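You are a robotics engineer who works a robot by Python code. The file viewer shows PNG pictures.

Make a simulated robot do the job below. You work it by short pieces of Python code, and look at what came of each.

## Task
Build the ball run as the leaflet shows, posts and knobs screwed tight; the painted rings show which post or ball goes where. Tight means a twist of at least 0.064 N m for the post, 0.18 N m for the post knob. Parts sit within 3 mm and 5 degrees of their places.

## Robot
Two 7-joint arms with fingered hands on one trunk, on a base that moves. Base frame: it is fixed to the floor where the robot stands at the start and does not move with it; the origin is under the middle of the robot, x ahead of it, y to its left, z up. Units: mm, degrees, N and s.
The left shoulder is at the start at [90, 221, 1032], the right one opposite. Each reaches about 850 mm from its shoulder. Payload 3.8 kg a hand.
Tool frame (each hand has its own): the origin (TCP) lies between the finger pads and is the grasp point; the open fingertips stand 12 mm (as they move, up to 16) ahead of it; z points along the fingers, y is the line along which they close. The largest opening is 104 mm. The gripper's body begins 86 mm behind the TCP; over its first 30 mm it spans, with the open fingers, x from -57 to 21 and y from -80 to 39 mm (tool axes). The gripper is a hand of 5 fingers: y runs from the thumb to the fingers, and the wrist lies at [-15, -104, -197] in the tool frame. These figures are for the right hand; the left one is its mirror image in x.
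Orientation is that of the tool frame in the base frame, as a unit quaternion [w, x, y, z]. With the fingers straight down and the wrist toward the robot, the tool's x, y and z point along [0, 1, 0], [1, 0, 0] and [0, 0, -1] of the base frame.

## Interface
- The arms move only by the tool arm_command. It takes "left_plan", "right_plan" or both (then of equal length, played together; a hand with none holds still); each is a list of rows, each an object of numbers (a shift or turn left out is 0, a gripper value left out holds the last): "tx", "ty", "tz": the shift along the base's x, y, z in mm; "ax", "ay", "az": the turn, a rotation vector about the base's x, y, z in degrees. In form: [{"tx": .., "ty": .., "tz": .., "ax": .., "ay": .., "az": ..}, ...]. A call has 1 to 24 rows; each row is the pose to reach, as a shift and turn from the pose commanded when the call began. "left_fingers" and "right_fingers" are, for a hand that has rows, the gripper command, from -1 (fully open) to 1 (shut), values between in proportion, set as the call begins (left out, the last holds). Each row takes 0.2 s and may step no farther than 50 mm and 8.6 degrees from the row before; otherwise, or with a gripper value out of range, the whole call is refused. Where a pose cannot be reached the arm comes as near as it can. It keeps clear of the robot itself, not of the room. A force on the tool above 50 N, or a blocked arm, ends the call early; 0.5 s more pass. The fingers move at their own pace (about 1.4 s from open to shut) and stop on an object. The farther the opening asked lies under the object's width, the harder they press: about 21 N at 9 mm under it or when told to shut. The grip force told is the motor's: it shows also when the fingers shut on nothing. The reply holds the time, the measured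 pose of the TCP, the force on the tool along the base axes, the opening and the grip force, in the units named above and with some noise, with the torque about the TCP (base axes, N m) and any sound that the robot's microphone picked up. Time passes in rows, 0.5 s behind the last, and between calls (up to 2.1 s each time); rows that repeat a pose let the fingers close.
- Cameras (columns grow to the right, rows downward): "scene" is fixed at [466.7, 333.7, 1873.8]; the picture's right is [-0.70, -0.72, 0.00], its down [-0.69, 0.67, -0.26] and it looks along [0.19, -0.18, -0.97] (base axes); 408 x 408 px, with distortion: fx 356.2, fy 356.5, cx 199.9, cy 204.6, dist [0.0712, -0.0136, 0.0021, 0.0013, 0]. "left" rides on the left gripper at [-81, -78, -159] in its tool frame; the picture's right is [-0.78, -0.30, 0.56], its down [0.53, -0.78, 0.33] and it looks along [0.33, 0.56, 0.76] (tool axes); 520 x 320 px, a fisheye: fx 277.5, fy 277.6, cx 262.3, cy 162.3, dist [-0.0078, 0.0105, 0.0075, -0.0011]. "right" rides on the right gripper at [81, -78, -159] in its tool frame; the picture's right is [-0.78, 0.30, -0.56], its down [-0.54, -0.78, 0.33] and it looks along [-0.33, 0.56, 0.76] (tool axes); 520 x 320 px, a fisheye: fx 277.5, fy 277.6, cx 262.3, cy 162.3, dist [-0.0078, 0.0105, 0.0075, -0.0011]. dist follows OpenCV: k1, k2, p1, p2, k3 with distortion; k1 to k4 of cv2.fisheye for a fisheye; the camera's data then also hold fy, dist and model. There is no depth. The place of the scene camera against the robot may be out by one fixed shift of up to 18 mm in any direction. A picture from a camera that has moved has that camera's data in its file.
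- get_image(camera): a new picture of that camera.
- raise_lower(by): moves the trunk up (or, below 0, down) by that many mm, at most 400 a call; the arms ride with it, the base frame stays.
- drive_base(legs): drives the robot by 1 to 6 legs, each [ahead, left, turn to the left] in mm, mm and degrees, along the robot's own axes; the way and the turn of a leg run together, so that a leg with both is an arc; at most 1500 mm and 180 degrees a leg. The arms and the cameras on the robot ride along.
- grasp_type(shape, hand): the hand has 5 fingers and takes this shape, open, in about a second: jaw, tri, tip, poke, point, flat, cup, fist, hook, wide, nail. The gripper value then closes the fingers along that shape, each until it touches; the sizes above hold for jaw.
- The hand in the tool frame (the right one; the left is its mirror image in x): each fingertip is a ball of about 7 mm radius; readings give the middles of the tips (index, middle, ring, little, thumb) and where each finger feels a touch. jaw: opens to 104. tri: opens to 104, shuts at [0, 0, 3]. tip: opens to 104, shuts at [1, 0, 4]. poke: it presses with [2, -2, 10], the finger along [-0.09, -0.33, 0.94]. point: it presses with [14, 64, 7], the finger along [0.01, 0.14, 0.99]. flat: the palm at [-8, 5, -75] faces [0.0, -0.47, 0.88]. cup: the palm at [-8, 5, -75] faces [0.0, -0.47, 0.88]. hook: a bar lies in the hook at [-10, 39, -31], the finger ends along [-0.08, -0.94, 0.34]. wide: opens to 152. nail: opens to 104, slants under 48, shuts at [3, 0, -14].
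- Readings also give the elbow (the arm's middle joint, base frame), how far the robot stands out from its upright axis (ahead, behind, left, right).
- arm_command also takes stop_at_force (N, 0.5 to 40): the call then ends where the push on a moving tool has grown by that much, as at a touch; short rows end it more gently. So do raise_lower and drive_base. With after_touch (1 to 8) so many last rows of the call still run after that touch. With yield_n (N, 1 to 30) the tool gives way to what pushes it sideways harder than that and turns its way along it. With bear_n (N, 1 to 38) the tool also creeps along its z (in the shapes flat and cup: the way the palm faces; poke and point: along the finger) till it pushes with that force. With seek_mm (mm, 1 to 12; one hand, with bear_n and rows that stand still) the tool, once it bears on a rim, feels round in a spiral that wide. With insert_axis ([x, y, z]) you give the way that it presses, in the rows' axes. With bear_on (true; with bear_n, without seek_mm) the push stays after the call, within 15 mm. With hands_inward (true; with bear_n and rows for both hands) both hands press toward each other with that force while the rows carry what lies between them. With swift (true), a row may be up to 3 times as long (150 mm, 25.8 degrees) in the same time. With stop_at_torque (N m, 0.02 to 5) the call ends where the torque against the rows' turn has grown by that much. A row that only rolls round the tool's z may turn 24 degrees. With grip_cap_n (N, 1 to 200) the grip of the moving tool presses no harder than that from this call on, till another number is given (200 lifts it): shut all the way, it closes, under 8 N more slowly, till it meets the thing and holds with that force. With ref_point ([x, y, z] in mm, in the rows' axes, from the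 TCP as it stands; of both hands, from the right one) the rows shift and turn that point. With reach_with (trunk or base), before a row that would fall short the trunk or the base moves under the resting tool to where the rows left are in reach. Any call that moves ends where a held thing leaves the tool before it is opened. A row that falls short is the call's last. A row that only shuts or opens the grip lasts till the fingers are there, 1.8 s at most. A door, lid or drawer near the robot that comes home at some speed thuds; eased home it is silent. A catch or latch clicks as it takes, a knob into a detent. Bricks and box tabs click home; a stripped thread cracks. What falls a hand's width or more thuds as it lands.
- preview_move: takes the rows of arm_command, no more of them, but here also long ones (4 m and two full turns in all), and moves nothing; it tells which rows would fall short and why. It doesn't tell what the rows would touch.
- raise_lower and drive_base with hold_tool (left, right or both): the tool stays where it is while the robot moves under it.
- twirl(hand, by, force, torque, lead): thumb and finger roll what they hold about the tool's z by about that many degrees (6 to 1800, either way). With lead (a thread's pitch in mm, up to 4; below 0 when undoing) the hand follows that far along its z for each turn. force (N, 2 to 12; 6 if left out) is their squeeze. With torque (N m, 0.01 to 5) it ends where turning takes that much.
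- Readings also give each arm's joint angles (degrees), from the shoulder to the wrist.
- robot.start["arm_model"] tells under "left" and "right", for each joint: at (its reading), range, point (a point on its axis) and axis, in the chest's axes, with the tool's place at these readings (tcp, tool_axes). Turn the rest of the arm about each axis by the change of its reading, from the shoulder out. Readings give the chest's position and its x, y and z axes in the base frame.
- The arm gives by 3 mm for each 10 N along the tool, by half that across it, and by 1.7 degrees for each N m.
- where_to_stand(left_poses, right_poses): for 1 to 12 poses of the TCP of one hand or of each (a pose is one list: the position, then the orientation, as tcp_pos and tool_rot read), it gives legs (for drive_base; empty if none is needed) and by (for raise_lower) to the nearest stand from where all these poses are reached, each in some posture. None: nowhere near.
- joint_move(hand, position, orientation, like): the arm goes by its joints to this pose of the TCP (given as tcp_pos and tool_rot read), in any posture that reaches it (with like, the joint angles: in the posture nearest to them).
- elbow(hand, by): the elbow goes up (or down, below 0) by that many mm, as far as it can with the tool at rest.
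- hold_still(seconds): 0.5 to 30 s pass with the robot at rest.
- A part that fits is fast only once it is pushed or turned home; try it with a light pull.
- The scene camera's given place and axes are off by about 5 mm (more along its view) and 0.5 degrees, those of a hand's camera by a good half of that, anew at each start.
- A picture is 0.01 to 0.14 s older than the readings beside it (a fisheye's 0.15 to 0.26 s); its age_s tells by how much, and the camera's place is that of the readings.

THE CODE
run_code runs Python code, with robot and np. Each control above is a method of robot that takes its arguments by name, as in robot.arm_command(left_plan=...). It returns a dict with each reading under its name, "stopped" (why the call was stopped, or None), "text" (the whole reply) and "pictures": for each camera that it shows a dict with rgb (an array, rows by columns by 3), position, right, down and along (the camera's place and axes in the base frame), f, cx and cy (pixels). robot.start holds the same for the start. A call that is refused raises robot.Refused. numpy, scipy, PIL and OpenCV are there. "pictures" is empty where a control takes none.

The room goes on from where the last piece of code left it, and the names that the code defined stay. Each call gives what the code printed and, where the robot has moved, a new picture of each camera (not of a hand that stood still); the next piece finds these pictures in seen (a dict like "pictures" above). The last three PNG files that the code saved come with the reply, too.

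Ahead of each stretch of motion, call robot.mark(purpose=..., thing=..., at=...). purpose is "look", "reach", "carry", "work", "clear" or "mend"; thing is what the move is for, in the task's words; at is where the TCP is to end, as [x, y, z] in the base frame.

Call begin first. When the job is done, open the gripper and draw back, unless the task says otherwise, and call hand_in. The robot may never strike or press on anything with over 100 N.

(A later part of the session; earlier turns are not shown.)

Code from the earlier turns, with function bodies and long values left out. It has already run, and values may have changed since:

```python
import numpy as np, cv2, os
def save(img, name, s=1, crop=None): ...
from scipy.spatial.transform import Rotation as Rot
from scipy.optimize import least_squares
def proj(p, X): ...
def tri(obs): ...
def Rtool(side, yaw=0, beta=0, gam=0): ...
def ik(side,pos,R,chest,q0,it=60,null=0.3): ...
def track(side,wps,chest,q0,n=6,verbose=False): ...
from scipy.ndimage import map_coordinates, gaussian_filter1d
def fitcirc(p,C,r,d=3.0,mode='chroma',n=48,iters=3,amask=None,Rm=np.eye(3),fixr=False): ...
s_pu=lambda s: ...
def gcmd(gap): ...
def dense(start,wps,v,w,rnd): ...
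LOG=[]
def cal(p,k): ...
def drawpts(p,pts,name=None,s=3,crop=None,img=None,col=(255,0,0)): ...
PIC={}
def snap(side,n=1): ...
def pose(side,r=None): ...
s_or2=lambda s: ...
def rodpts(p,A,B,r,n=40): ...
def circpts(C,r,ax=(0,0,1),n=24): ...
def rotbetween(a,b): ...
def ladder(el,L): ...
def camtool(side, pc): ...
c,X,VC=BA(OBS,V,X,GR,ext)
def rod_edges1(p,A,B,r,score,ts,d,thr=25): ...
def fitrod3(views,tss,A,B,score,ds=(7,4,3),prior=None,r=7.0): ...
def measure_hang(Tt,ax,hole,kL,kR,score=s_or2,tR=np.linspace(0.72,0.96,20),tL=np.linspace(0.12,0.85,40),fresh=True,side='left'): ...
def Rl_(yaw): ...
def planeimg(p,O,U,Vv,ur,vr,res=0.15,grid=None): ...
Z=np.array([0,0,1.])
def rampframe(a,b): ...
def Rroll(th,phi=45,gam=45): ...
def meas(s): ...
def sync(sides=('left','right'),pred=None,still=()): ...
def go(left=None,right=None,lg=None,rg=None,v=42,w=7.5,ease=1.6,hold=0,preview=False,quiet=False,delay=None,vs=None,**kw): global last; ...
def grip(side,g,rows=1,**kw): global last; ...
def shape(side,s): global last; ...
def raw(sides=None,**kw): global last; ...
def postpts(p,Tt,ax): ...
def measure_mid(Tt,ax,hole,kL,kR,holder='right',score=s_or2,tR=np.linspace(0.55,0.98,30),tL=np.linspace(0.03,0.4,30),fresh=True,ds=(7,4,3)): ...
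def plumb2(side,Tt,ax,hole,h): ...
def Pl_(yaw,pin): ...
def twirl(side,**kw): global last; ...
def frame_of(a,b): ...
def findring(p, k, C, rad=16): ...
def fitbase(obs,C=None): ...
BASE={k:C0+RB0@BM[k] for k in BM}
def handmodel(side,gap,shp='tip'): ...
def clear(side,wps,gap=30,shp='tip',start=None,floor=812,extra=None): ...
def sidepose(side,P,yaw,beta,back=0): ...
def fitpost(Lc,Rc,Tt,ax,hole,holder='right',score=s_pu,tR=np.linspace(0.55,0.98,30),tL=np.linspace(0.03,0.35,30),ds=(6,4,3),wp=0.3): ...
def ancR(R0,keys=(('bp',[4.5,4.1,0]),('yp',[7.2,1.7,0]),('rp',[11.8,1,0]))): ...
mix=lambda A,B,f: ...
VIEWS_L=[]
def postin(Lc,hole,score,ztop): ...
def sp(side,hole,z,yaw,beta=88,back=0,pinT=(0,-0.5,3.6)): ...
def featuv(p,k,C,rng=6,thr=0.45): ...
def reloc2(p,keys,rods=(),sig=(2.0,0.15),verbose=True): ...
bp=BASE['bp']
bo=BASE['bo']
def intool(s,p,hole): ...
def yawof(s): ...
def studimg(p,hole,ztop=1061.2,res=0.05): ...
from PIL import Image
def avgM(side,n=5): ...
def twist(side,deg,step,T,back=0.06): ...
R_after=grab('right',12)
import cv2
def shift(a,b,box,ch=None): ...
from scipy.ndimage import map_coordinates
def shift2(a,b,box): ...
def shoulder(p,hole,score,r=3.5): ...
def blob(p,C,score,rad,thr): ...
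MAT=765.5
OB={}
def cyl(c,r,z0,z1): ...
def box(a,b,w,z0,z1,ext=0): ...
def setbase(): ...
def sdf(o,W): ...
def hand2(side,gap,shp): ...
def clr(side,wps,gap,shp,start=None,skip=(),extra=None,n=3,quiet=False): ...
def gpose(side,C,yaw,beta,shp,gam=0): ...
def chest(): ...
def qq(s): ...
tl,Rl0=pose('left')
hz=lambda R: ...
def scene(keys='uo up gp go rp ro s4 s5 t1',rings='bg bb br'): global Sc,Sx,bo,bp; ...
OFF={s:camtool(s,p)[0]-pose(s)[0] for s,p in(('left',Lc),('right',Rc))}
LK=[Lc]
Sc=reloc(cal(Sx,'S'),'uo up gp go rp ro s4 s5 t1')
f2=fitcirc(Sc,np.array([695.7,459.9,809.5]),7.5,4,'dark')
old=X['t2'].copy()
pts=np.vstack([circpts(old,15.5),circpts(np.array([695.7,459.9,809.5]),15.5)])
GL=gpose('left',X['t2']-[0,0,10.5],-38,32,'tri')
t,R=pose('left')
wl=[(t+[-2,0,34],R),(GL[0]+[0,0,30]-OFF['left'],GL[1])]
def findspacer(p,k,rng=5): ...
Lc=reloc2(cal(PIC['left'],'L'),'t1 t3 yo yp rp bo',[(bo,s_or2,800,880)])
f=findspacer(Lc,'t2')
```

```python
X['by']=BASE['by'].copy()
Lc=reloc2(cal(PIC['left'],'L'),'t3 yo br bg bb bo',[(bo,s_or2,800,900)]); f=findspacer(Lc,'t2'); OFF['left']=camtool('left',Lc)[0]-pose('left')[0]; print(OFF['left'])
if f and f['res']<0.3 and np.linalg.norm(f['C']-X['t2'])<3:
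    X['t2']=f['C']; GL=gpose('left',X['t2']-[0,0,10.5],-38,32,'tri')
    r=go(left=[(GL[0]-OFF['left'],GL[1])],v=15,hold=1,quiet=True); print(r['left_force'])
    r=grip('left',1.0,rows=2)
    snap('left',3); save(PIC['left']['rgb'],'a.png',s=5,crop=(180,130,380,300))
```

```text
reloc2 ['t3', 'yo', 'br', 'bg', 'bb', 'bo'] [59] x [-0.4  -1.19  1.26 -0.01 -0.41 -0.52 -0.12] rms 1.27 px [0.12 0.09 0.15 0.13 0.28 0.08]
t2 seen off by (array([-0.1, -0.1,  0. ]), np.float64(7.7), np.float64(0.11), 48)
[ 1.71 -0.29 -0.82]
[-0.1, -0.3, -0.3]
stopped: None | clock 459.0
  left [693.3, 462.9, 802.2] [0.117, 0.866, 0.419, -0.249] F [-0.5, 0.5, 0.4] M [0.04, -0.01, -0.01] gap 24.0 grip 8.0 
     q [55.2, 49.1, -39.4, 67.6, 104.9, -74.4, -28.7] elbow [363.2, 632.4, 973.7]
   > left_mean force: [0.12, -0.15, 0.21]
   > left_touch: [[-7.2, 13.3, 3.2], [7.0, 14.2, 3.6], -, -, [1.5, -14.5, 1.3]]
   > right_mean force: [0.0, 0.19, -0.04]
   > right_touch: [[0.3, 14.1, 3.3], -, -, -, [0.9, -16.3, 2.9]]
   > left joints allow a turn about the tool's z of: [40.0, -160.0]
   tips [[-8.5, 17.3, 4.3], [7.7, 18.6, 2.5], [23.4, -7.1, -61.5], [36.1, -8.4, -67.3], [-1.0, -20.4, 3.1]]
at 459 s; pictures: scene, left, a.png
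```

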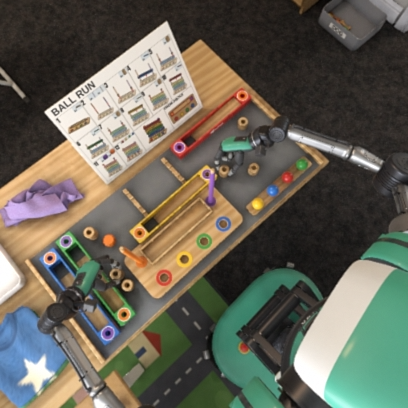

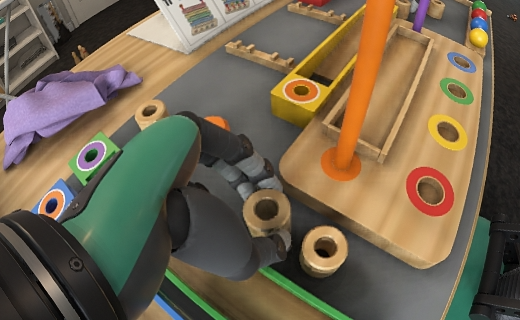

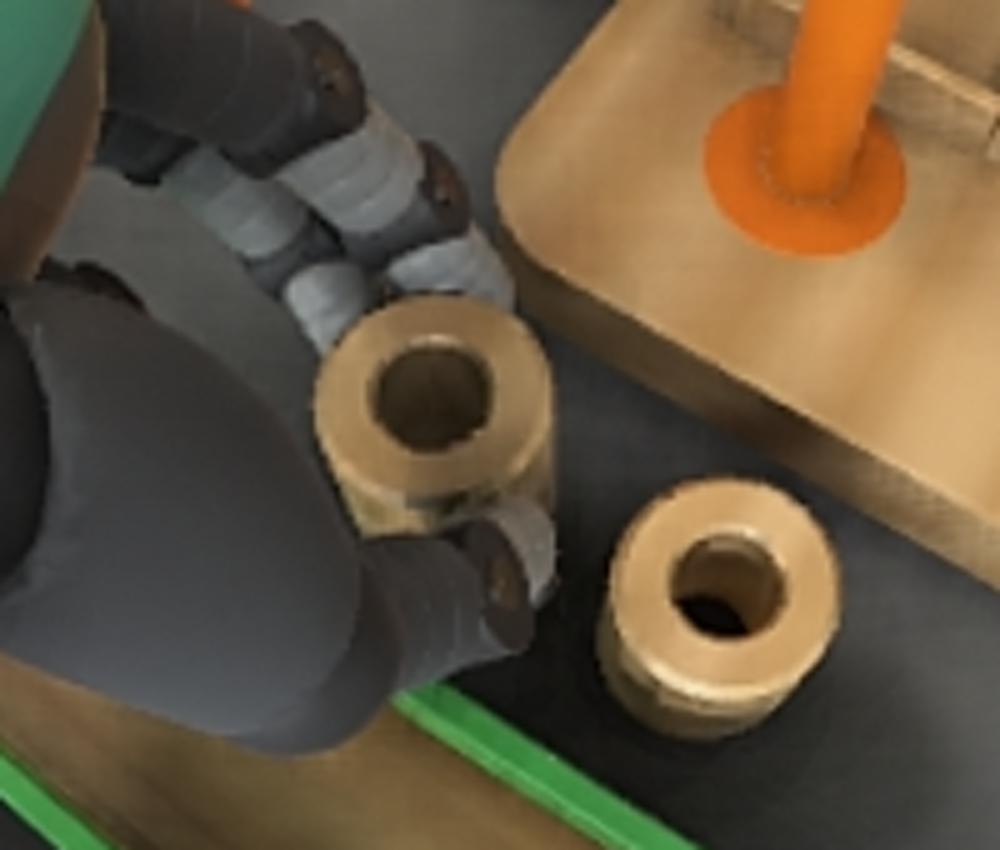

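```python
HELD={}
def record(side,p,k,H):
    f=fitcirc(p,X[k],7.5,4.5,'dark',fixr=True); f=fitcirc(p,f['C'],7.5,2.5,'dark'); t,R=camtool(side,p)
    HELD[side]=dict(k=k,top=R.T@(f['C']-t),ax=R.T@Z,H=H,uv=f['uv']); print(side,k,'top in tool',HELD[side]['top'],'moved',f['C']-X[k],round(f['r'],2),round(f['res'],2)); OB.pop(k,None)
def heldpts(side):
    h=HELD[side]; return np.array([np.r_[h['top']-h['ax']*d,16.5] for d in (14,h['H']/2,h['H']-14)])
Lc=reloc2(cal(PIC['left'],'L'),'t3 yo br bg bb bo',[(bo,s_or2,800,900)]); record('left',Lc,'t2',44.0)
Rc=reloc2(cal(snap('right',3),'R'),'yp rp bb bg bp',[(bp,s_pu,800,900)]); record('right',Rc,'s1',31.0)
def over(side,hole,zb,yaw,beta=32):
    h=HELD[side]; R=Rtool(side,yaw,beta); R=rotbetween(R@h['ax'],Z)@R; return np.r_[hole[:2],zb+h['H']]-R@h['top'],R
tl,Rl0=pose('left'); tr,Rr0=pose('right')
HL=over('left',bp,1070,-15)
wl=[(tl+[0,0,45],Rl0),(np.array([712,455,1040.]),Rtool('left',-25,32)),(np.array([705,390,1125.]),Rtool('left',-20,32)),(HL[0]+[2,40,18],HL[1]),(HL[0]-[1,0.4,0],HL[1])]
SB=(np.array([690,5,1035.]),Rtool('right',10,32)); wr=[(tr+[0,0,45],Rr0),SB]
clr('left',wl[1:],24,'tri',start=wl[0],extra=heldpts('left')); clr('right',wr[1:],26,'tip',start=wr[0],extra=heldpts('right'))
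dn=over('left',bp,789,-15); clr('left',[dn],44,'tri',start=HL)
o=track('left',wl+[dn],chest(),qq('left'),verbose=True)
r=go(left=wl+[dn],right=wr,preview=True)
```

```text
reloc2 ['t3', 'yo', 'br', 'bg', 'bb', 'bo'] [59] x [ 0.71 -0.9  -0.32  0.03 -0.03 -0.1  -0.12] rms 0.87 px [0.5  0.12 0.17 0.14 0.12 0.08]
left t2 top in tool [-3.24  0.01 -5.42] moved [-0.23  2.15  0.  ] 7.99 0.18
reloc2 ['yp', 'rp', 'bb', 'bg', 'bp'] [58] x [ 0.87  0.38  1.93  0.05 -0.03 -0.08 -0.14] rms 0.78 px [0.55 0.1  0.23 0.1  0.08]
right s1 top in tool [ 6.43 -1.29 -6.45] moved [1.02 0.94 0.  ] 7.51 0.1
left bp 6 @1.00 [13, 0, 20] | bo 21 @0.45 [13, 0, 20] | green 23 @0.00 [13, 0, 20]
right yellow 26 @0.00 [-3, -1, 8] | mat 44 @0.00 [-3, -1, 8] | s3 46 @0.00 [-45, 26, -45]
left bp 15 @0.16 [0, -29, 3] | tray 18 @1.00 [0, -29, 3] | yellow 21 @1.00 [9, 29, 4]
    left [695. 463. 848.]  [ 56.  50. -35.  71. 103. -78. -24.] 0.0 37 [357. 626. 985.]
    left [ 712.  455. 1040.]  [ 78.  56. -41.  79. 104. -82.   5.] 0.0 33 [ 370.  645. 1061.]
    left [ 705.  390. 1125.]  [ 94.  54. -50.  85. 103. -81.  23.] 0.0 34 [ 389.  634. 1105.]
    left [ 666.  147. 1126.]  [105.  32. -65.  98.  84. -71.  63.] 0.0 44 [ 457.  546. 1138.]
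    left [ 663.  107. 1108.]  [105.  27. -68.  97.  80. -69.  67.] 0.0 46 [ 468.  522. 1137.]
    left [664. 107. 827.]  [ 71.  30. -75. 100.  49. -48.  67.] 0.0 44 [433. 534. 980.]
24 rows; every row is in reach
at 459 s; pictures: scene
```

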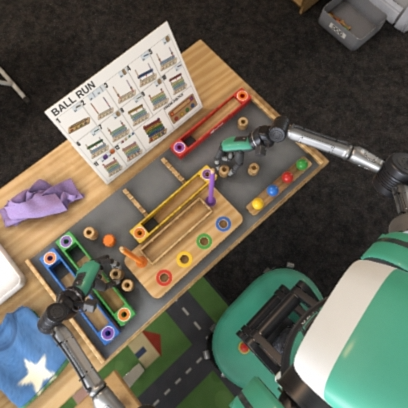

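```python
robot.mark(purpose='carry',thing='tall spacer',at=[float(x) for x in dn[0]])
r=go(left=wl,right=wr,hold=1)
snap('left',3); snap('right',3); save(PIC['left']['rgb'],'l.png',s=2); save(PIC['right']['rgb'],'r.png',s=2)
```

```text
stopped: None | clock 463.5
  left [664.1, 105.3, 1109.8] [0.168, 0.763, 0.585, -0.218] F [0.0, 0.3, 0.6] M [0.0, 0.0, 0.02] gap 23.9 grip 8.2 
     q [94.1, 21.9, -55.1, 96.5, 71.0, -77.6, 64.6] elbow [481.6, 511.1, 1087.2]
  right [688.5, 2.8, 1033.4] [-0.208, 0.621, 0.736, 0.173] F [-0.4, -0.3, 0.3] M [0.0, 0.01, 0.03] gap 24.5 grip 7.8 
     q [72.0, 60.8, -39.0, 104.4, 88.5, -71.4, 37.2] elbow [356.3, -268.1, 1047.8]
   > left_touch: [[-7.6, 13.4, 3.0], [7.0, 14.9, 3.8], -, -, [1.5, -14.9, 2.4]]
   > right_touch: [[-0.2, 13.0, 4.7], -, -, -, [0.7, -15.9, 2.6]]
   > left joints allow a turn about the tool's z of: [130.0, -100.0]
   > right joints allow a turn about the tool's z of: [140.0, -110.0]
  at left [ 663.33  106.44 1108.35] err [ 0.6  -0.12  0.66] [-0.08 -0.07  0.  ]
  at right [ 689.08    3.65 1034.18] err [-0.92 -1.35 -0.82] [-0.35  0.04 -0.15]
at 464 s; pictures: scene, right, left, l.png, r.png
```

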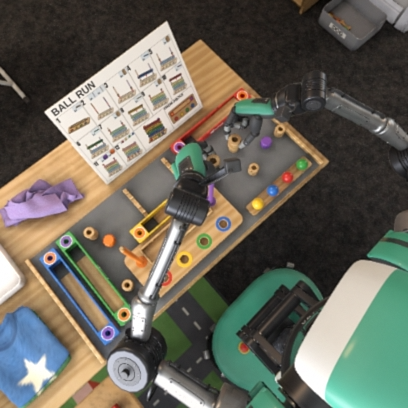

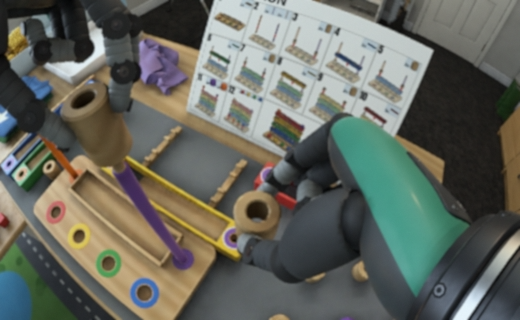

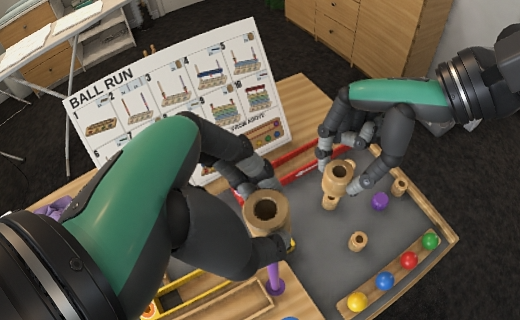

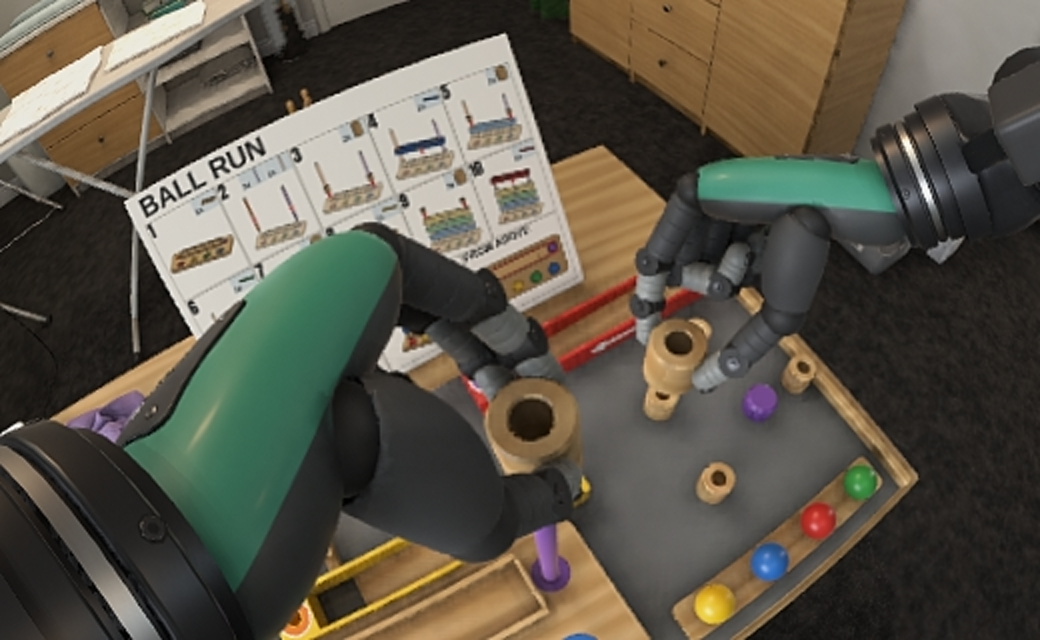

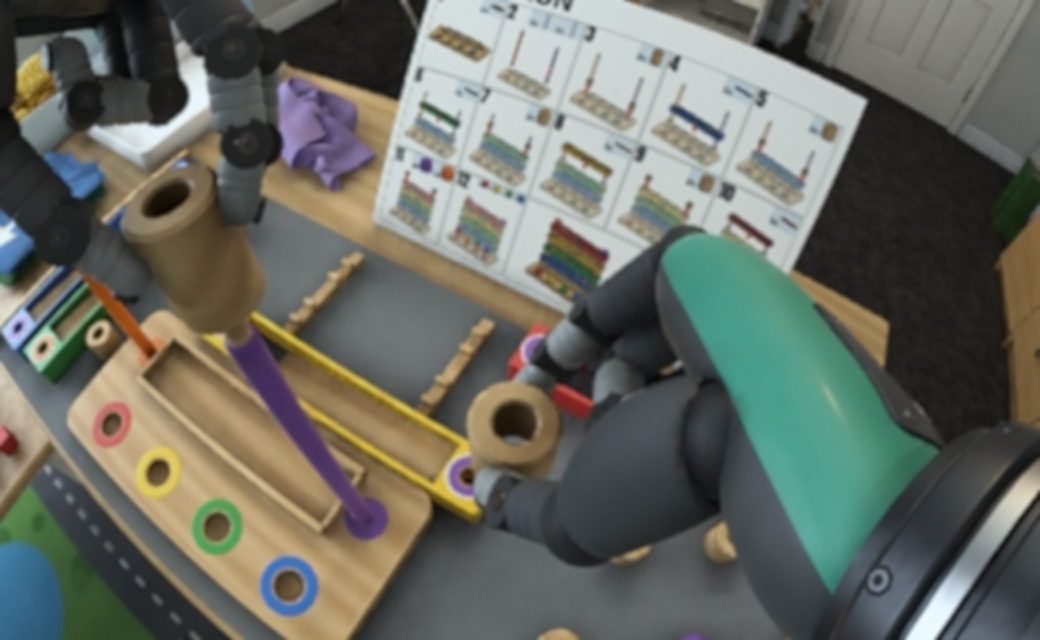

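```python
Lc=reloc2(cal(PIC['left'],'L'),'s2 s5 bp',[(bp,s_pu,800,880)]); Rc=reloc2(cal(PIC['right'],'R'),'br bg bb bp t3',[(bp,s_pu,820,1030),(bo,s_or2,810,880)])
for s,p in(('left',Lc),('right',Rc)): print(s,camtool(s,p)[0]-pose(s)[0])
def heldworld(side,p):
    t,R=camtool(side,p); h=HELD[side]; return t+R@h['top'],R@h['ax']
def holefit(p,T,ax):
    Rm=rotbetween(Z,ax); f=fitcirc(p,T,7.6,4,'dark',fixr=True,Rm=Rm); return f and fitcirc(p,f['C'],7.6,2.5,'dark',Rm=Rm)
def spacerpts(p,T,ax,H): return np.vstack([circpts(T,15.3,ax),circpts(T,7.65,ax),circpts(T-ax*H,15.3,ax),rodpts(p,T,T-ax*H,15.5)])
T,ax=heldworld('left',Lc); fl,fr=holefit(Lc,T,ax),holefit(Rc,T,ax); print(T,fl,fr)
T2,e=tri([(Lc,fl['uv']),(Rc,fr['uv'])]); print(T2,e)
def showsp(T,ax,H,hole,views):
    ims=[]
    for p in views:
        pts=np.vstack([spacerpts(p,T,ax,H),postpts(p,hole+[0,0,274],Z)]); c=proj(p,(T-ax*H*0.6)[None])[0]; x0,y0=int(np.clip(c[0]-50,0,420)),int(np.clip(c[1]-55,0,210))
        im=np.array(Image.fromarray(p['rgb'][y0:y0+110,x0:x0+100]).resize((700,770),Image.BICUBIC))
        for u in (proj(p,pts)-[x0,y0]+0.5)*7: cv2.circle(im,(int(u[0]),int(u[1])),1,(0,255,255),-1)
        ims.append(im)
    Image.fromarray(np.hstack(ims)).save('a.png')
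showsp(T2,ax,44,bp,[Lc,Rc])
```

```text
reloc2 ['s2', 's5', 'bp'] [41] x [ 4.5  -0.29 -3.37  0.35 -0.51  0.44  0.99] rms 3.39 px [0.42 0.12 1.04]
reloc2 ['br', 'bg', 'bb', 'bp', 't3'] [60, 60] x [ 0.46 -0.17  0.91  0.04 -0.08  0.01  0.03  0.13] rms 1.46 px [0.14 0.08 0.08 0.05 0.07]
left [-1.43 -1.46  3.44]
right [ 0.12 -0.87 -1.02]
[ 661.85  105.04 1118.1 ] {'C': array([ 662.21,  105.87, 1118.11]), 'r': np.float64(7.855454844403068), 'res': np.float64(0.19014899630730087), 'n': 48, 'uv': array([264.77, 209.25])} {'C': array([ 662.86,  102.25, 1118.1 ]), 'r': np.float64(7.266841159199826), 'res': np.float64(0.2506822672591018), 'n': 48, 'uv': array([82.14, 98.7 ])}
[ 663.64  105.36 1115.73] [array([-0.3, -0.5]), array([-0.4,  0.6])]
at 464 s; pictures: a.png
```

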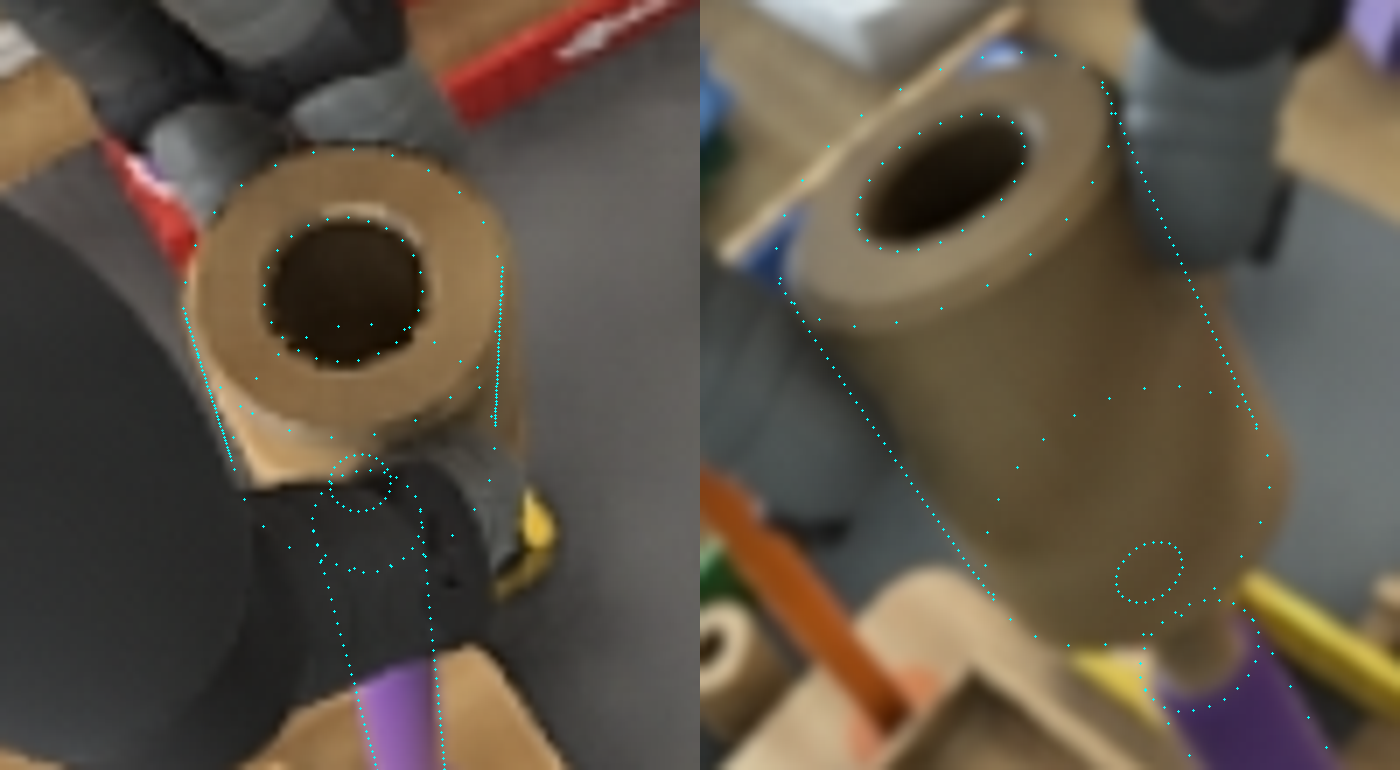

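```python
def samp2(p,uv):
    im=p['f32']; uv=np.asarray(uv); return np.stack([map_coordinates(im[...,c],[uv[...,1],uv[...,0]],order=1,mode='nearest') for c in range(3)],-1)
def woody(c):
    s=c.sum(-1)+1e-6; return ((c[...,0]-c[...,2])/s>0.10)&((c[...,0]-c[...,1])/s<0.13)&((c[...,0]-c[...,1])/s>0.02)
def cyl_outline(p,T,ax,H,r,ch=1.0):
    v=p['position']-T; u=v-ax*(v@ax); D=np.linalg.norm(u); u/=D; w=np.cross(ax,u); th=np.arccos(min(r/D,0.99)); P=[];N=[]
    for sg in(1,-1):
        n=u*np.cos(th)+sg*w*np.sin(th)
        for d in np.linspace(3,H-3,12): P.append(T-ax*d+n*r); N.append(n)
    for a in np.linspace(-th,th,16)[1:-1]:
        n=u*np.cos(a)+w*np.sin(a); P.append(T-ax*(H-ch*0.7)+n*(r-ch*0.3)); N.append(n*0.6-ax*0.8)
    for a in np.linspace(th,2*np.pi-th,18)[1:-1]:
        n=u*np.cos(a)+w*np.sin(a); P.append(T-ax*ch*0.4+n*(r-ch*0.5)); N.append(n*0.8+ax*0.6)
    return np.array(P),np.array(N)
def fitspacer(views,T,ax,H,r=15.8,prior=(3.0,6.0),test=woody,hole=True):
    T0,ax0=T.copy(),ax.copy()
    for d in (4,2.5,2):
        obs=[]
        for p in views:
            P,N=cyl_outline(p,T,ax,H,r); U=proj(p,P); n=proj(p,P+N*0.5)-U
            tg=np.gradient(U,axis=0); 
            for a_,b_ in((0,12),(12,24),(24,38),(38,len(U))): tg[a_:b_]=np.gradient(U[a_:b_],axis=0)
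            m=np.c_[tg[:,1],-tg[:,0]]; m/=np.linalg.norm(m,axis=1)[:,None]+1e-9; m*=np.sign((m*n).sum(1))[:,None]
            ss=np.arange(-d-1.5,d+1.51,0.1); c=samp2(p,U[:,None]+m[:,None]*ss[None,:,None]); ins=test(c[:,:10].mean(1)); out=~test(c[:,-10:].mean(1))
            dv=c[:,:10].mean(1)-c[:,-10:].mean(1); f=np.einsum('nkc,nc->nk',c,dv); g=-np.gradient(gaussian_filter1d(f,4,axis=1),axis=1); k=g.argmax(1)
            ok=ins&out&(np.abs(ss[k])<d)&(np.linalg.norm(dv,axis=1)>18)
            h=holefit(p,T,ax) if hole else None
            obs.append((p,ok,U+m*ss[k][:,None],m,h['uv'] if h and h['res']<0.35 else None))
        e1=np.cross(ax,[1,0,0]); e1/=np.linalg.norm(e1); e2=np.cross(ax,e1)
        def unp(x): a=ax+e1*x[3]+e2*x[4]; return T+x[:3],a/np.linalg.norm(a)
        def res(x):
            t,a=unp(x); o=[]
            for p,ok,E,m,huv in obs:
                o.append((((proj(p,cyl_outline(p,t,a,H,r+x[5])[0])-E)*m).sum(1))[ok]/0.4)
                if huv is not None: o.append((proj(p,(t-a*0.7)[None])[0]-huv)/0.2)
            e=np.concatenate(o); e=np.sign(e)*np.sqrt(2*np.log1p(e*e/2))
            return np.r_[e,(t-T0)/prior[0],np.degrees(a-ax0)/prior[1],x[5]/0.2]
        s=least_squares(res,np.zeros(6),x_scale=[1,1,1,.02,.02,1]); T,ax=unp(s.x)
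    print('top',T,'tilt',np.degrees(ax[:2]),'bottom',T-ax*H,'r',round(r+s.x[5],2),[(int(o[1].sum()),o[4] is not None) for o in obs],'rms',np.sqrt((s.fun**2).mean()).round(2)); return T,ax
Lc=reloc2(cal(PIC['left'],'L'),'s2 s5 bp',[(bp,s_pu,845,905)],sig=(1.0,0.12)); print(camtool('left',Lc)[0]-pose('left')[0])
T,ax=heldworld('left',Lc); T,ax=fitspacer([Lc,Rc],T,ax,44); print('bottom-post',(T-ax*44-bp)[:2]); showsp(T,ax,44,bp,[Lc,Rc])
T1,ax1=fitspacer([Lc],*heldworld('left',Lc),44,prior=(1.5,6))
```

```text
reloc2 ['s2', 's5', 'bp'] [56] x [ 0.75  2.79  0.62  0.42 -0.   -0.09  0.21] rms 3.42 px [0.06 0.27 0.18]
[-0.38  0.32 -1.35]
top [ 663.86  107.69 1112.97] tilt [-2.01  4.74] bottom [ 665.41  104.05 1069.15] r 15.72 [(35, True), (20, True)] rms 1.13
bottom-post [ 1.63 -3.01]
top [ 663.53  107.6  1113.41] tilt [-1.05  4.2 ] bottom [ 664.34  104.38 1069.54] r 15.81 [(39, True)] rms 1.02
at 464 s; pictures: a.png
```

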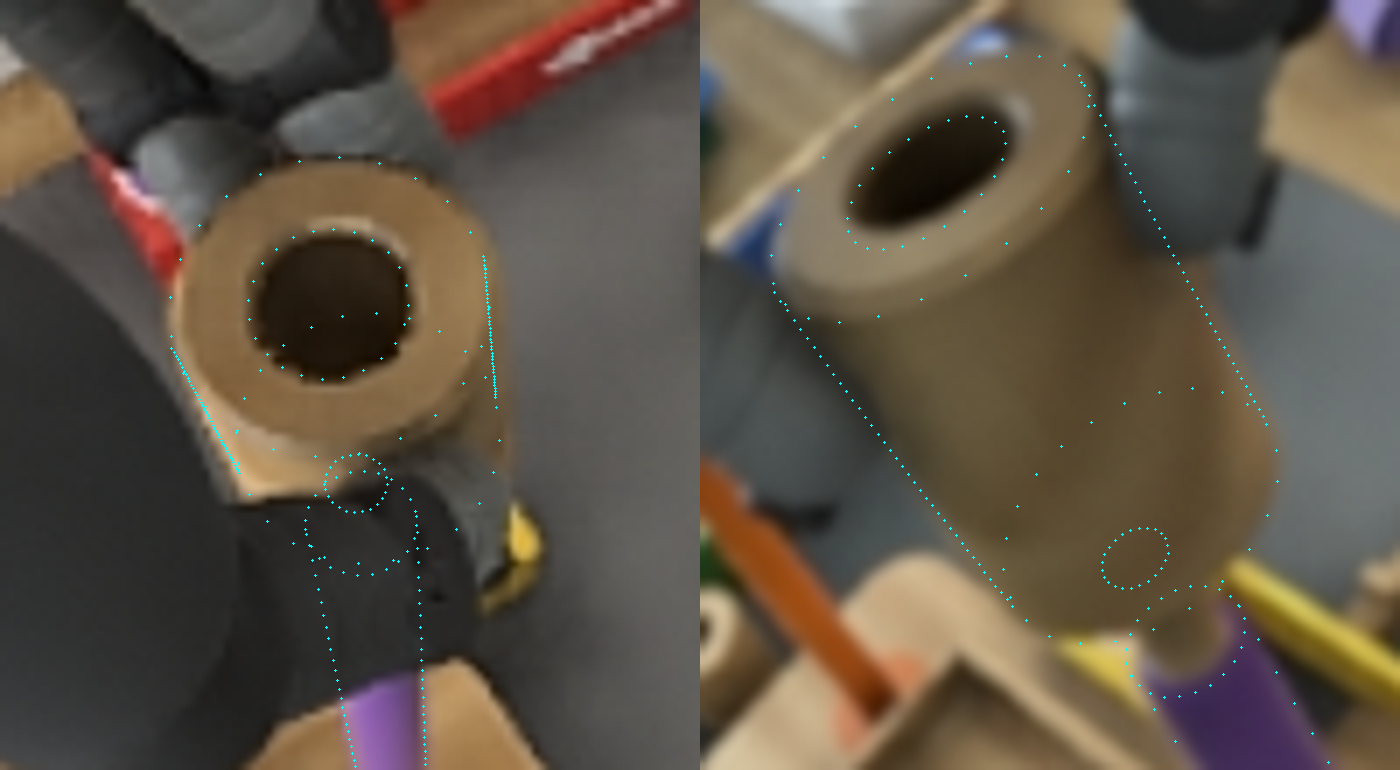

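```python
def aim(side,p,T,ax,hole,frac=0.65):
    # update the held pose from a fit, return function giving command poses
    t,R=camtool(side,p); h=HELD[side]; h['top']=R.T@(T-t); h['ax']=R.T@ax; off=t-pose(side)[0]; Rn=pose(side)[1]
    rv=Rot.from_matrix(rotbetween(ax,Z)).as_rotvec()*frac; Rn=Rot.from_rotvec(rv).as_matrix()@Rn
    def at(zb,depth):
        # the point 'depth' below the spacer's top lies on the post's axis; zb = height of the spacer's bottom
        q=h['top']-h['ax']*depth; return np.r_[hole[:2],zb+h['H']-depth]-Rn@q-off,Rn
    return at
at=aim('left',Lc,T,ax,bp)
H=44; e1,e2,e3=at(1063,H),at(1046,H),at(1030,H-8)
clr('left',[at(789,20)],24,'tri',start=e3); clr('left',[],44,'tri',start=at(789,20))
r=go(left=[e1,e2,e3],v=5,ease=1.0,stop_at_force=3.5)
```

```text
left bp 4 @0.00 [9, 19, 4] | tray 17 @1.00 [9, 19, 4] | base 25 @1.00 [9, 19, 4]
left bp 14 @0.00 [2, 15, -80] | tray 19 @0.00 [9, 29, 4] | yellow 22 @0.00 [9, 29, 4]
stopped: None | clock 465.6
  left [662.6, 107.0, 1069.9] [0.137, 0.764, 0.595, -0.209] F [0.7, 0.3, -0.5] M [0.04, 0.01, 0.0] gap 23.9 grip 7.9 
     q [93.4, 22.5, -58.9, 97.3, 70.3, -77.4, 64.9] elbow [480.4, 510.7, 1080.8]
   > left_touch: [[-6.5, 13.9, 3.0], [6.7, 15.0, 4.8], -, -, [0.4, -15.5, 2.7]]
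   > right_touch: [[0.4, 12.9, 4.3], -, -, -, [0.2, -15.7, 3.9]]
   > left joints allow a turn about the tool's z of: [130.0, -110.0]
  at left [ 662.97  107.15 1069.49] err [0.08 0.13 0.13] [0.17 0.05 0.08]
at 466 s; pictures: scene, left
```

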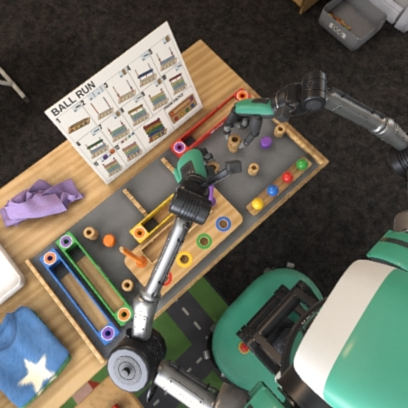

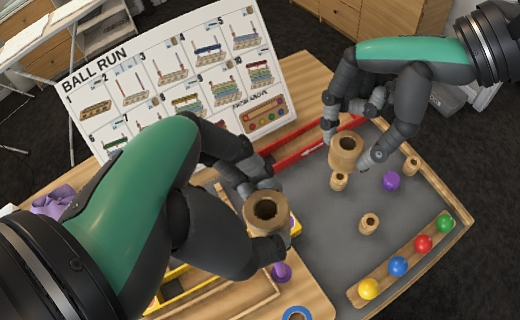

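```python
def armclr(side,wps,start=None,keys=('bo','bp')):
    Ps,Qs=dense(start or pose(side),wps,42,7.5,0); q=qq(side); ch=chest(); best=(1e9,); mm=1e9; emax=0
    for i in np.unique(np.r_[np.arange(0,len(Ps),20),len(Ps)-1]):
        q,e,m,el=ik(side,Ps[i],Qs[i],ch,q,it=14,null=0.05); w=Ps[i]+Qs[i]@np.array([-15 if side=='right' else 15,-104,-197.]); W=w+(el-w)*np.linspace(0,1,14)[:,None]; mm=min(mm,m); emax=max(emax,e)
        for k in OB:
            d=(sdf(OB[k],W)-38).min()
            if d<best[0]: best=(d,k,i/(len(Ps)-1))
    print(side,'forearm',round(best[0]),best[1],round(best[2],2),'joint margin',round(mm),'ik err',round(emax,1)); return best[0]
dn=at(790,20)
r=go(left=[at(1005,24),dn],v=30,hold=1)
snap('left',2); save(PIC['left']['rgb'],'l.png',s=2)
GL=gpose('left',X['t1']-[0,0,12],-15,32,'tri'); t,R=pose('left'); lean=-hz(R)
OB['sp1']=cyl(bp,16,787,831.3)
wl=[(t+[8,42,30],R),(np.array([700,215,1020.]),R),(np.array([745,350,1075.]),GL[1]),(np.array([815,440,1000.]),GL[1]),(GL[0]+[0,0,36],GL[1])]
clr('left',wl+[GL],46,'tri',skip=('t1',),n=4); armclr('left',wl+[GL])
```

```text
stopped: None | clock 468.3
  left [661.3, 105.3, 829.2] [0.143, 0.764, 0.593, -0.211] F [1.1, 0.0, 1.2] M [0.02, -0.05, 0.02] gap 23.9 grip 7.8 
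     q [70.3, 27.9, -72.4, 99.6, 49.6, -53.5, 65.7] elbow [441.6, 532.8, 971.2]
   > left_touch: [[-6.5, 12.0, 2.2], [7.5, 13.5, 3.9], -, -, [0.5, -13.9, 2.8]]
   > right_touch: [[0.2, 12.8, 3.8], -, -, -, [-0.3, -15.6, 3.2]]
   > left joints allow a turn about the tool's z of: [120.0, -130.0]
  at left [662.01 106.09 828.97] err [-0.95 -0.55 -0.39] [-0.17 -0.09  0.06]
left sp1 5 @0.01 [-8, 30, 4] | green 10 @1.00 [45, 26, -45] | bp 13 @0.00 [2, 15, -80] | tray 19 @0.01 [9, 30, 4]
left forearm 51 bo 0.18 joint margin 25 ik err 0.0
at 468 s; pictures: scene, left, l.png
```

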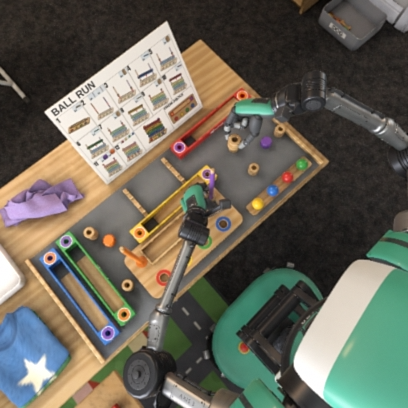

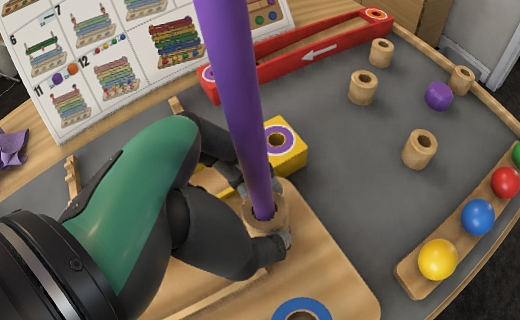

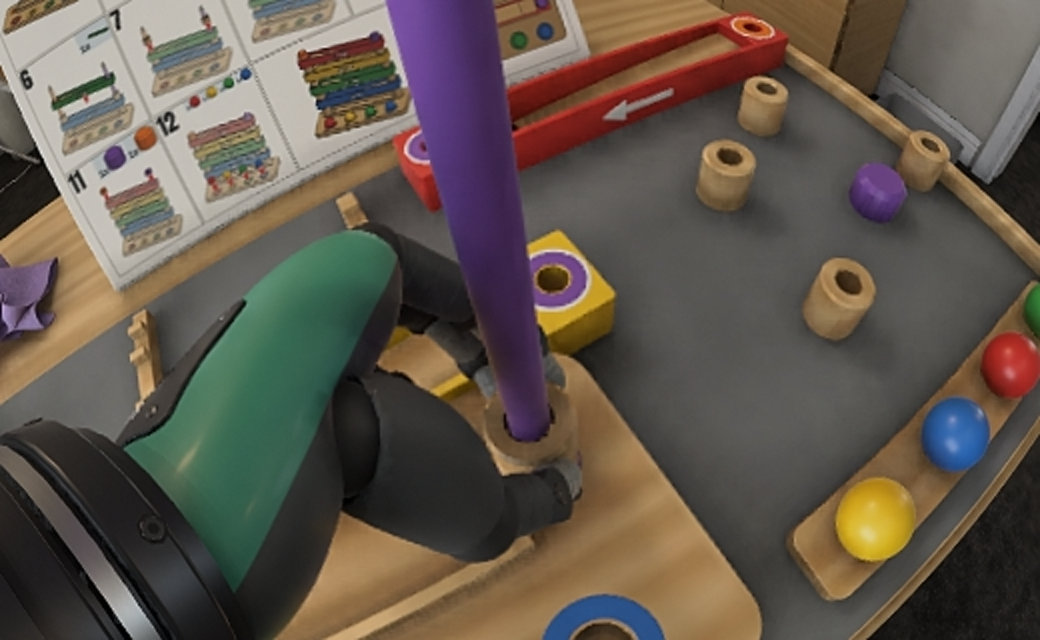

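```python
VIEWS_L.append(reloc2(cal(snap('left',4),'L'),'s2 s3 s4 s5 ro yp'))
scene(rings=None); f=findspacer(Sc,'t1')
robot.mark(purpose='reach',thing='tall spacer',at=[float(x) for x in GL[0]])
wl[-1]=(wl[-1][0]-[1,0.3,-0.5],wl[-1][1])
r=go(left=wl,lg=gcmd(46),delay={'left':2},hold=1)
snap('left',3); Lc=reloc2(cal(PIC['left'],'L'),'yo yp rp'); f=findspacer(Lc,'t1'); OFF['left']=camtool('left',Lc)[0]-pose('left')[0]; print(OFF['left'])
drawpts(Lc,circpts(X['t1'],15.5),'a.png',2,col=(0,255,255))
```

```text
reloc2 ['s2', 's3', 's4', 's5', 'ro', 'yp'] [] x [-1.56 -1.48  0.58  0.08  0.08 -0.07] rms 2.72 px [0.16 0.14 4.39 0.12 0.2  0.14]
t1 seen off by (array([0.1, 0.1, 0. ]), np.float64(7.1), np.float64(0.2), 48)
stopped: None | clock 474.6
  left [842.0, 440.0, 836.4] [0.168, 0.763, 0.585, -0.22] F [-0.2, -0.1, -1.3] M [0.0, -0.03, 0.01] gap 44.8 grip 0.1 
     q [76.4, 30.4, -46.7, 36.4, 95.2, -63.1, -16.7] elbow [446.6, 552.7, 1010.3]
   > right_touch: [[-0.5, 13.8, 5.0], -, -, -, [1.4, -15.9, 3.4]]
   > left joints allow a turn about the tool's z of: [10.0, -80.0]
  at left [842.19 441.12 836.76] err [-0.31 -0.83 -0.11] [-0.07  0.04 -0.05]
reloc2 ['yo', 'rp'] [] x [ 0.17 -0.41  0.79 -0.03 -0.06 -0.04] rms 0.23 px [0.02 0.04]
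t1 seen off by (array([ 0.2, -0. ,  0. ]), np.float64(7.8), np.float64(0.11), 48)
[ 0.15 -1.12 -0.42]
at 475 s; pictures: scene, left, a.png
```

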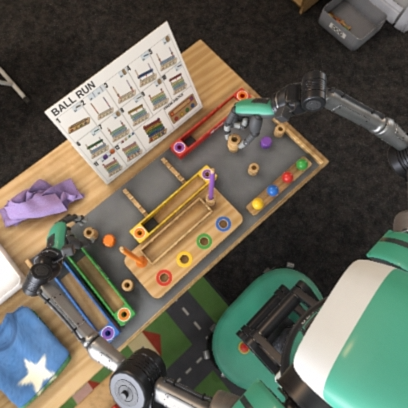

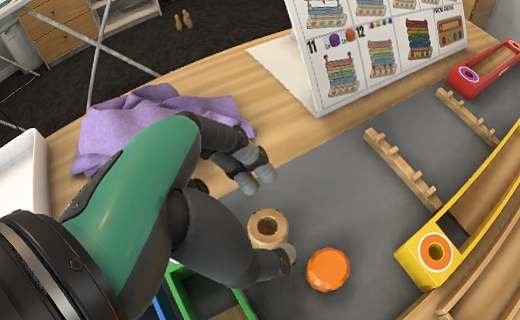

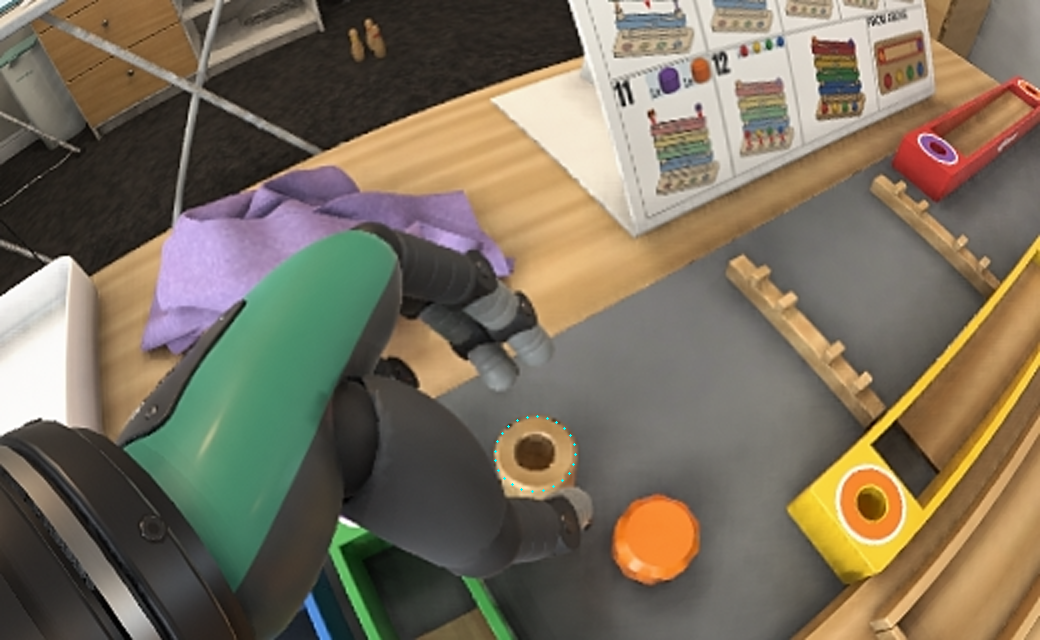

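```python
VIEWS_L.append(Lc); LK.append(Lc)
r=go(left=[(GL[0]-OFF['left'],GL[1])],v=16,hold=1,quiet=True); print(r['left_force'])
r=grip('left',1.0,rows=2)
snap('left',3); Lc=reloc2(cal(PIC['left'],'L'),'yo yp rp',sig=(1,0.12)); LK.append(Lc); record('left',Lc,'t1',44.0)
T,ax=fitspacer([Lc],*heldworld('left',Lc),44,prior=(1.5,6)); showsp(T,ax,44,bo,[Lc])
t,R=camtool('left',Lc); HELD['left']['top']=R.T@(T-t); HELD['left']['ax']=R.T@ax
tl,Rl0=pose('left'); HL=over('left',bo,1070,-15)
wl=[(tl+[-3,0,45],Rl0),(np.array([745,425,1080.]),Rl0),(HL[0]+[20,12,14],HL[1]),(HL[0]-[0.3,-0.3,-0.8],HL[1])]
clr('left',wl[1:],24,'tri',start=wl[0],extra=heldpts('left')); armclr('left',wl)
```

```text
[0.0, 0.5, 0.7]
stopped: None | clock 477.6
  left [842.9, 443.2, 802.3] [0.169, 0.763, 0.584, -0.22] F [0.4, 0.9, 0.3] M [0.02, -0.02, 0.02] gap 21.4 grip 5.7 
     q [76.2, 26.3, -45.2, 27.0, 95.9, -62.0, -24.2] elbow [459.0, 528.6, 1005.9]
   > left_mean force: [0.13, -0.07, 0.05]
   > left_touch: [[-8.0, 11.9, 4.6], [5.8, 13.7, 6.0], -, -, [-1.3, -17.0, 4.4]]
   > right_mean force: [-0.09, 0.04, -0.32]
   > right_touch: [[0.4, 14.2, 4.6], -, -, -, [0.8, -15.7, 4.0]]
   > left joints allow a turn about the tool's z of: [0.0, -80.0]
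   tips [[-8.7, 17.2, 5.1], [9.1, 16.9, 3.6], [24.3, -7.4, -58.9], [35.8, -7.7, -65.0], [0.6, -23.2, 1.9]]
reloc2 ['yo', 'rp'] [] x [-0.58 -0.25  0.69  0.04 -0.01  0.04] rms 0.35 px [0.05 0.05]
left t1 top in tool [-6.88 -2.09 -5.3 ] moved [-2.69  0.72  0.  ] 7.86 0.2
top [840.61 440.87 809.91] tilt [-1.39  1.33] bottom [841.68 439.85 765.93] r 15.88 [(35, True)] rms 0.9
left bo 7 @1.00 [8, -1, 20] | ko 35 @0.00 [8, -1, 20] | green 37 @0.00 [8, -1, 20]
left forearm 127 blue 0.0 joint margin 25 ik err 0.0
at 478 s; pictures: scene, left, a.png
```

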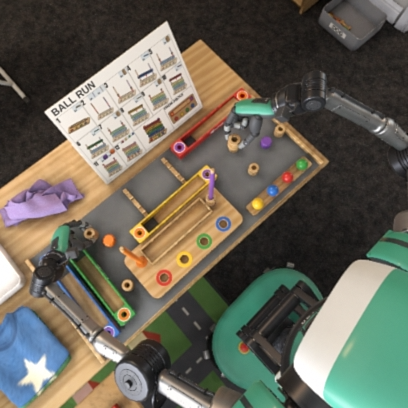

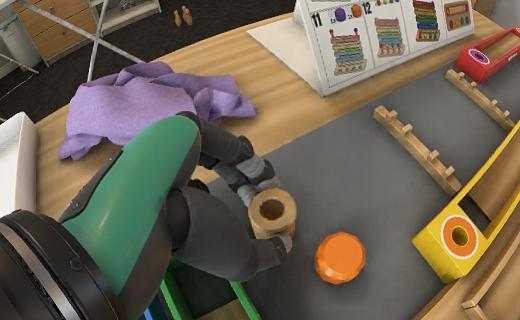

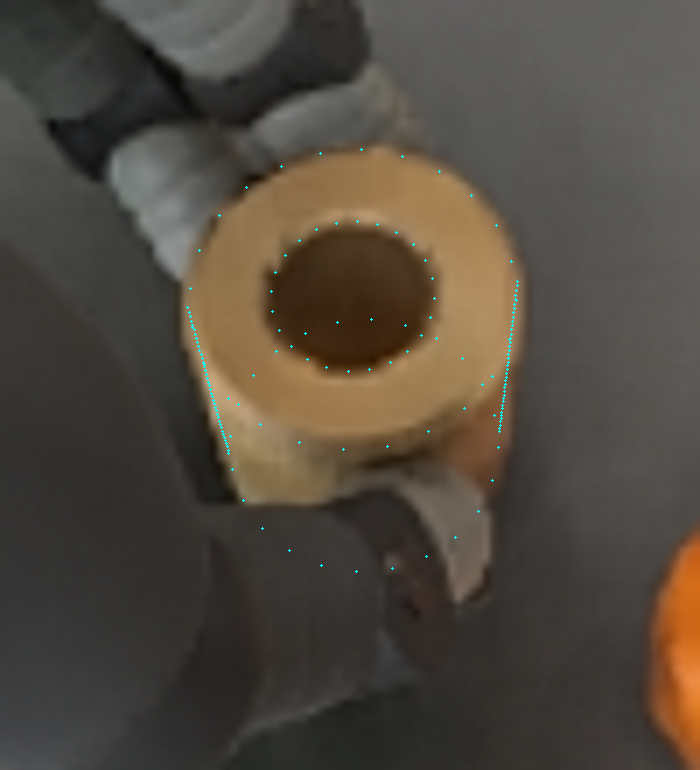

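```python
robot.mark(purpose='carry',thing='tall spacer',at=[float(bo[0]),float(bo[1]),829.])
r=go(left=wl,hold=1)
snap('left',3); snap('right',3); save(PIC['left']['rgb'],'l.png',s=2)
scene('uo up gp go rp ro s5')
Lc=reloc2(cal(PIC['left'],'L'),'yo yp rp bo bb bg br',[(bo,s_or2,840,900),(bp,s_pu,850,1030)],sig=(1.2,0.12)); print(camtool('left',Lc)[0]-pose('left')[0])
T,ax=fitspacer([Lc],*heldworld('left',Lc),44,prior=(1.5,6)); print('bottom-post',(T-ax*44-bo)[:2]); showsp(T,ax,44,bo,[Lc])
```

```text
stopped: None | clock 480.3
  left [675.3, 392.2, 1104.4] [0.151, 0.761, 0.59, -0.222] F [-0.3, 0.4, -1.0] M [0.0, -0.01, 0.01] gap 20.5 grip 7.8 
     q [87.1, 59.5, -44.6, 96.7, 99.0, -79.8, 32.2] elbow [366.6, 664.4, 1084.4]
   > left_touch: [[-6.7, 11.6, 3.8], [5.8, 13.2, 6.5], -, -, [-0.3, -16.4, 4.4]]
   > right_touch: [[0.0, 12.9, 3.9], -, -, -, [-0.3, -15.6, 2.6]]
   > left joints allow a turn about the tool's z of: [100.0, -130.0]
  at left [ 674.88  390.83 1105.19] err [ 0.52  0.8  -1.03] [0.08 0.04 0.02]
   bg [0.09 0.13] 0.19 48
   bb [-0.04  0.05] 0.1 48
   br [0.02 0.24] 0.19 48
base moved [ 0.02  0.13 -0.01] rms 0.04 bo [672.11 387.02 787.24] bp [663.78 107.18 787.26] yaw -1.71
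reloc2 ['yp', 'rp', 'bo', 'bb', 'bg', 'br'] [52, 60] x [-0.51  1.93  1.03  0.16 -0.16 -0.18  0.07 -0.38] rms 2.39 px [0.36 0.15 0.6  0.14 0.1  0.19]
[ 0.74  1.76 -3.02]
top [ 673.27  390.29 1110.83] tilt [-0.06  2.11] bottom [ 673.31  388.67 1066.86] r 15.82 [(29, True)] rms 0.75
bottom-post [1.2  1.65]
at 480 s; pictures: scene, left, l.png, a.png
```

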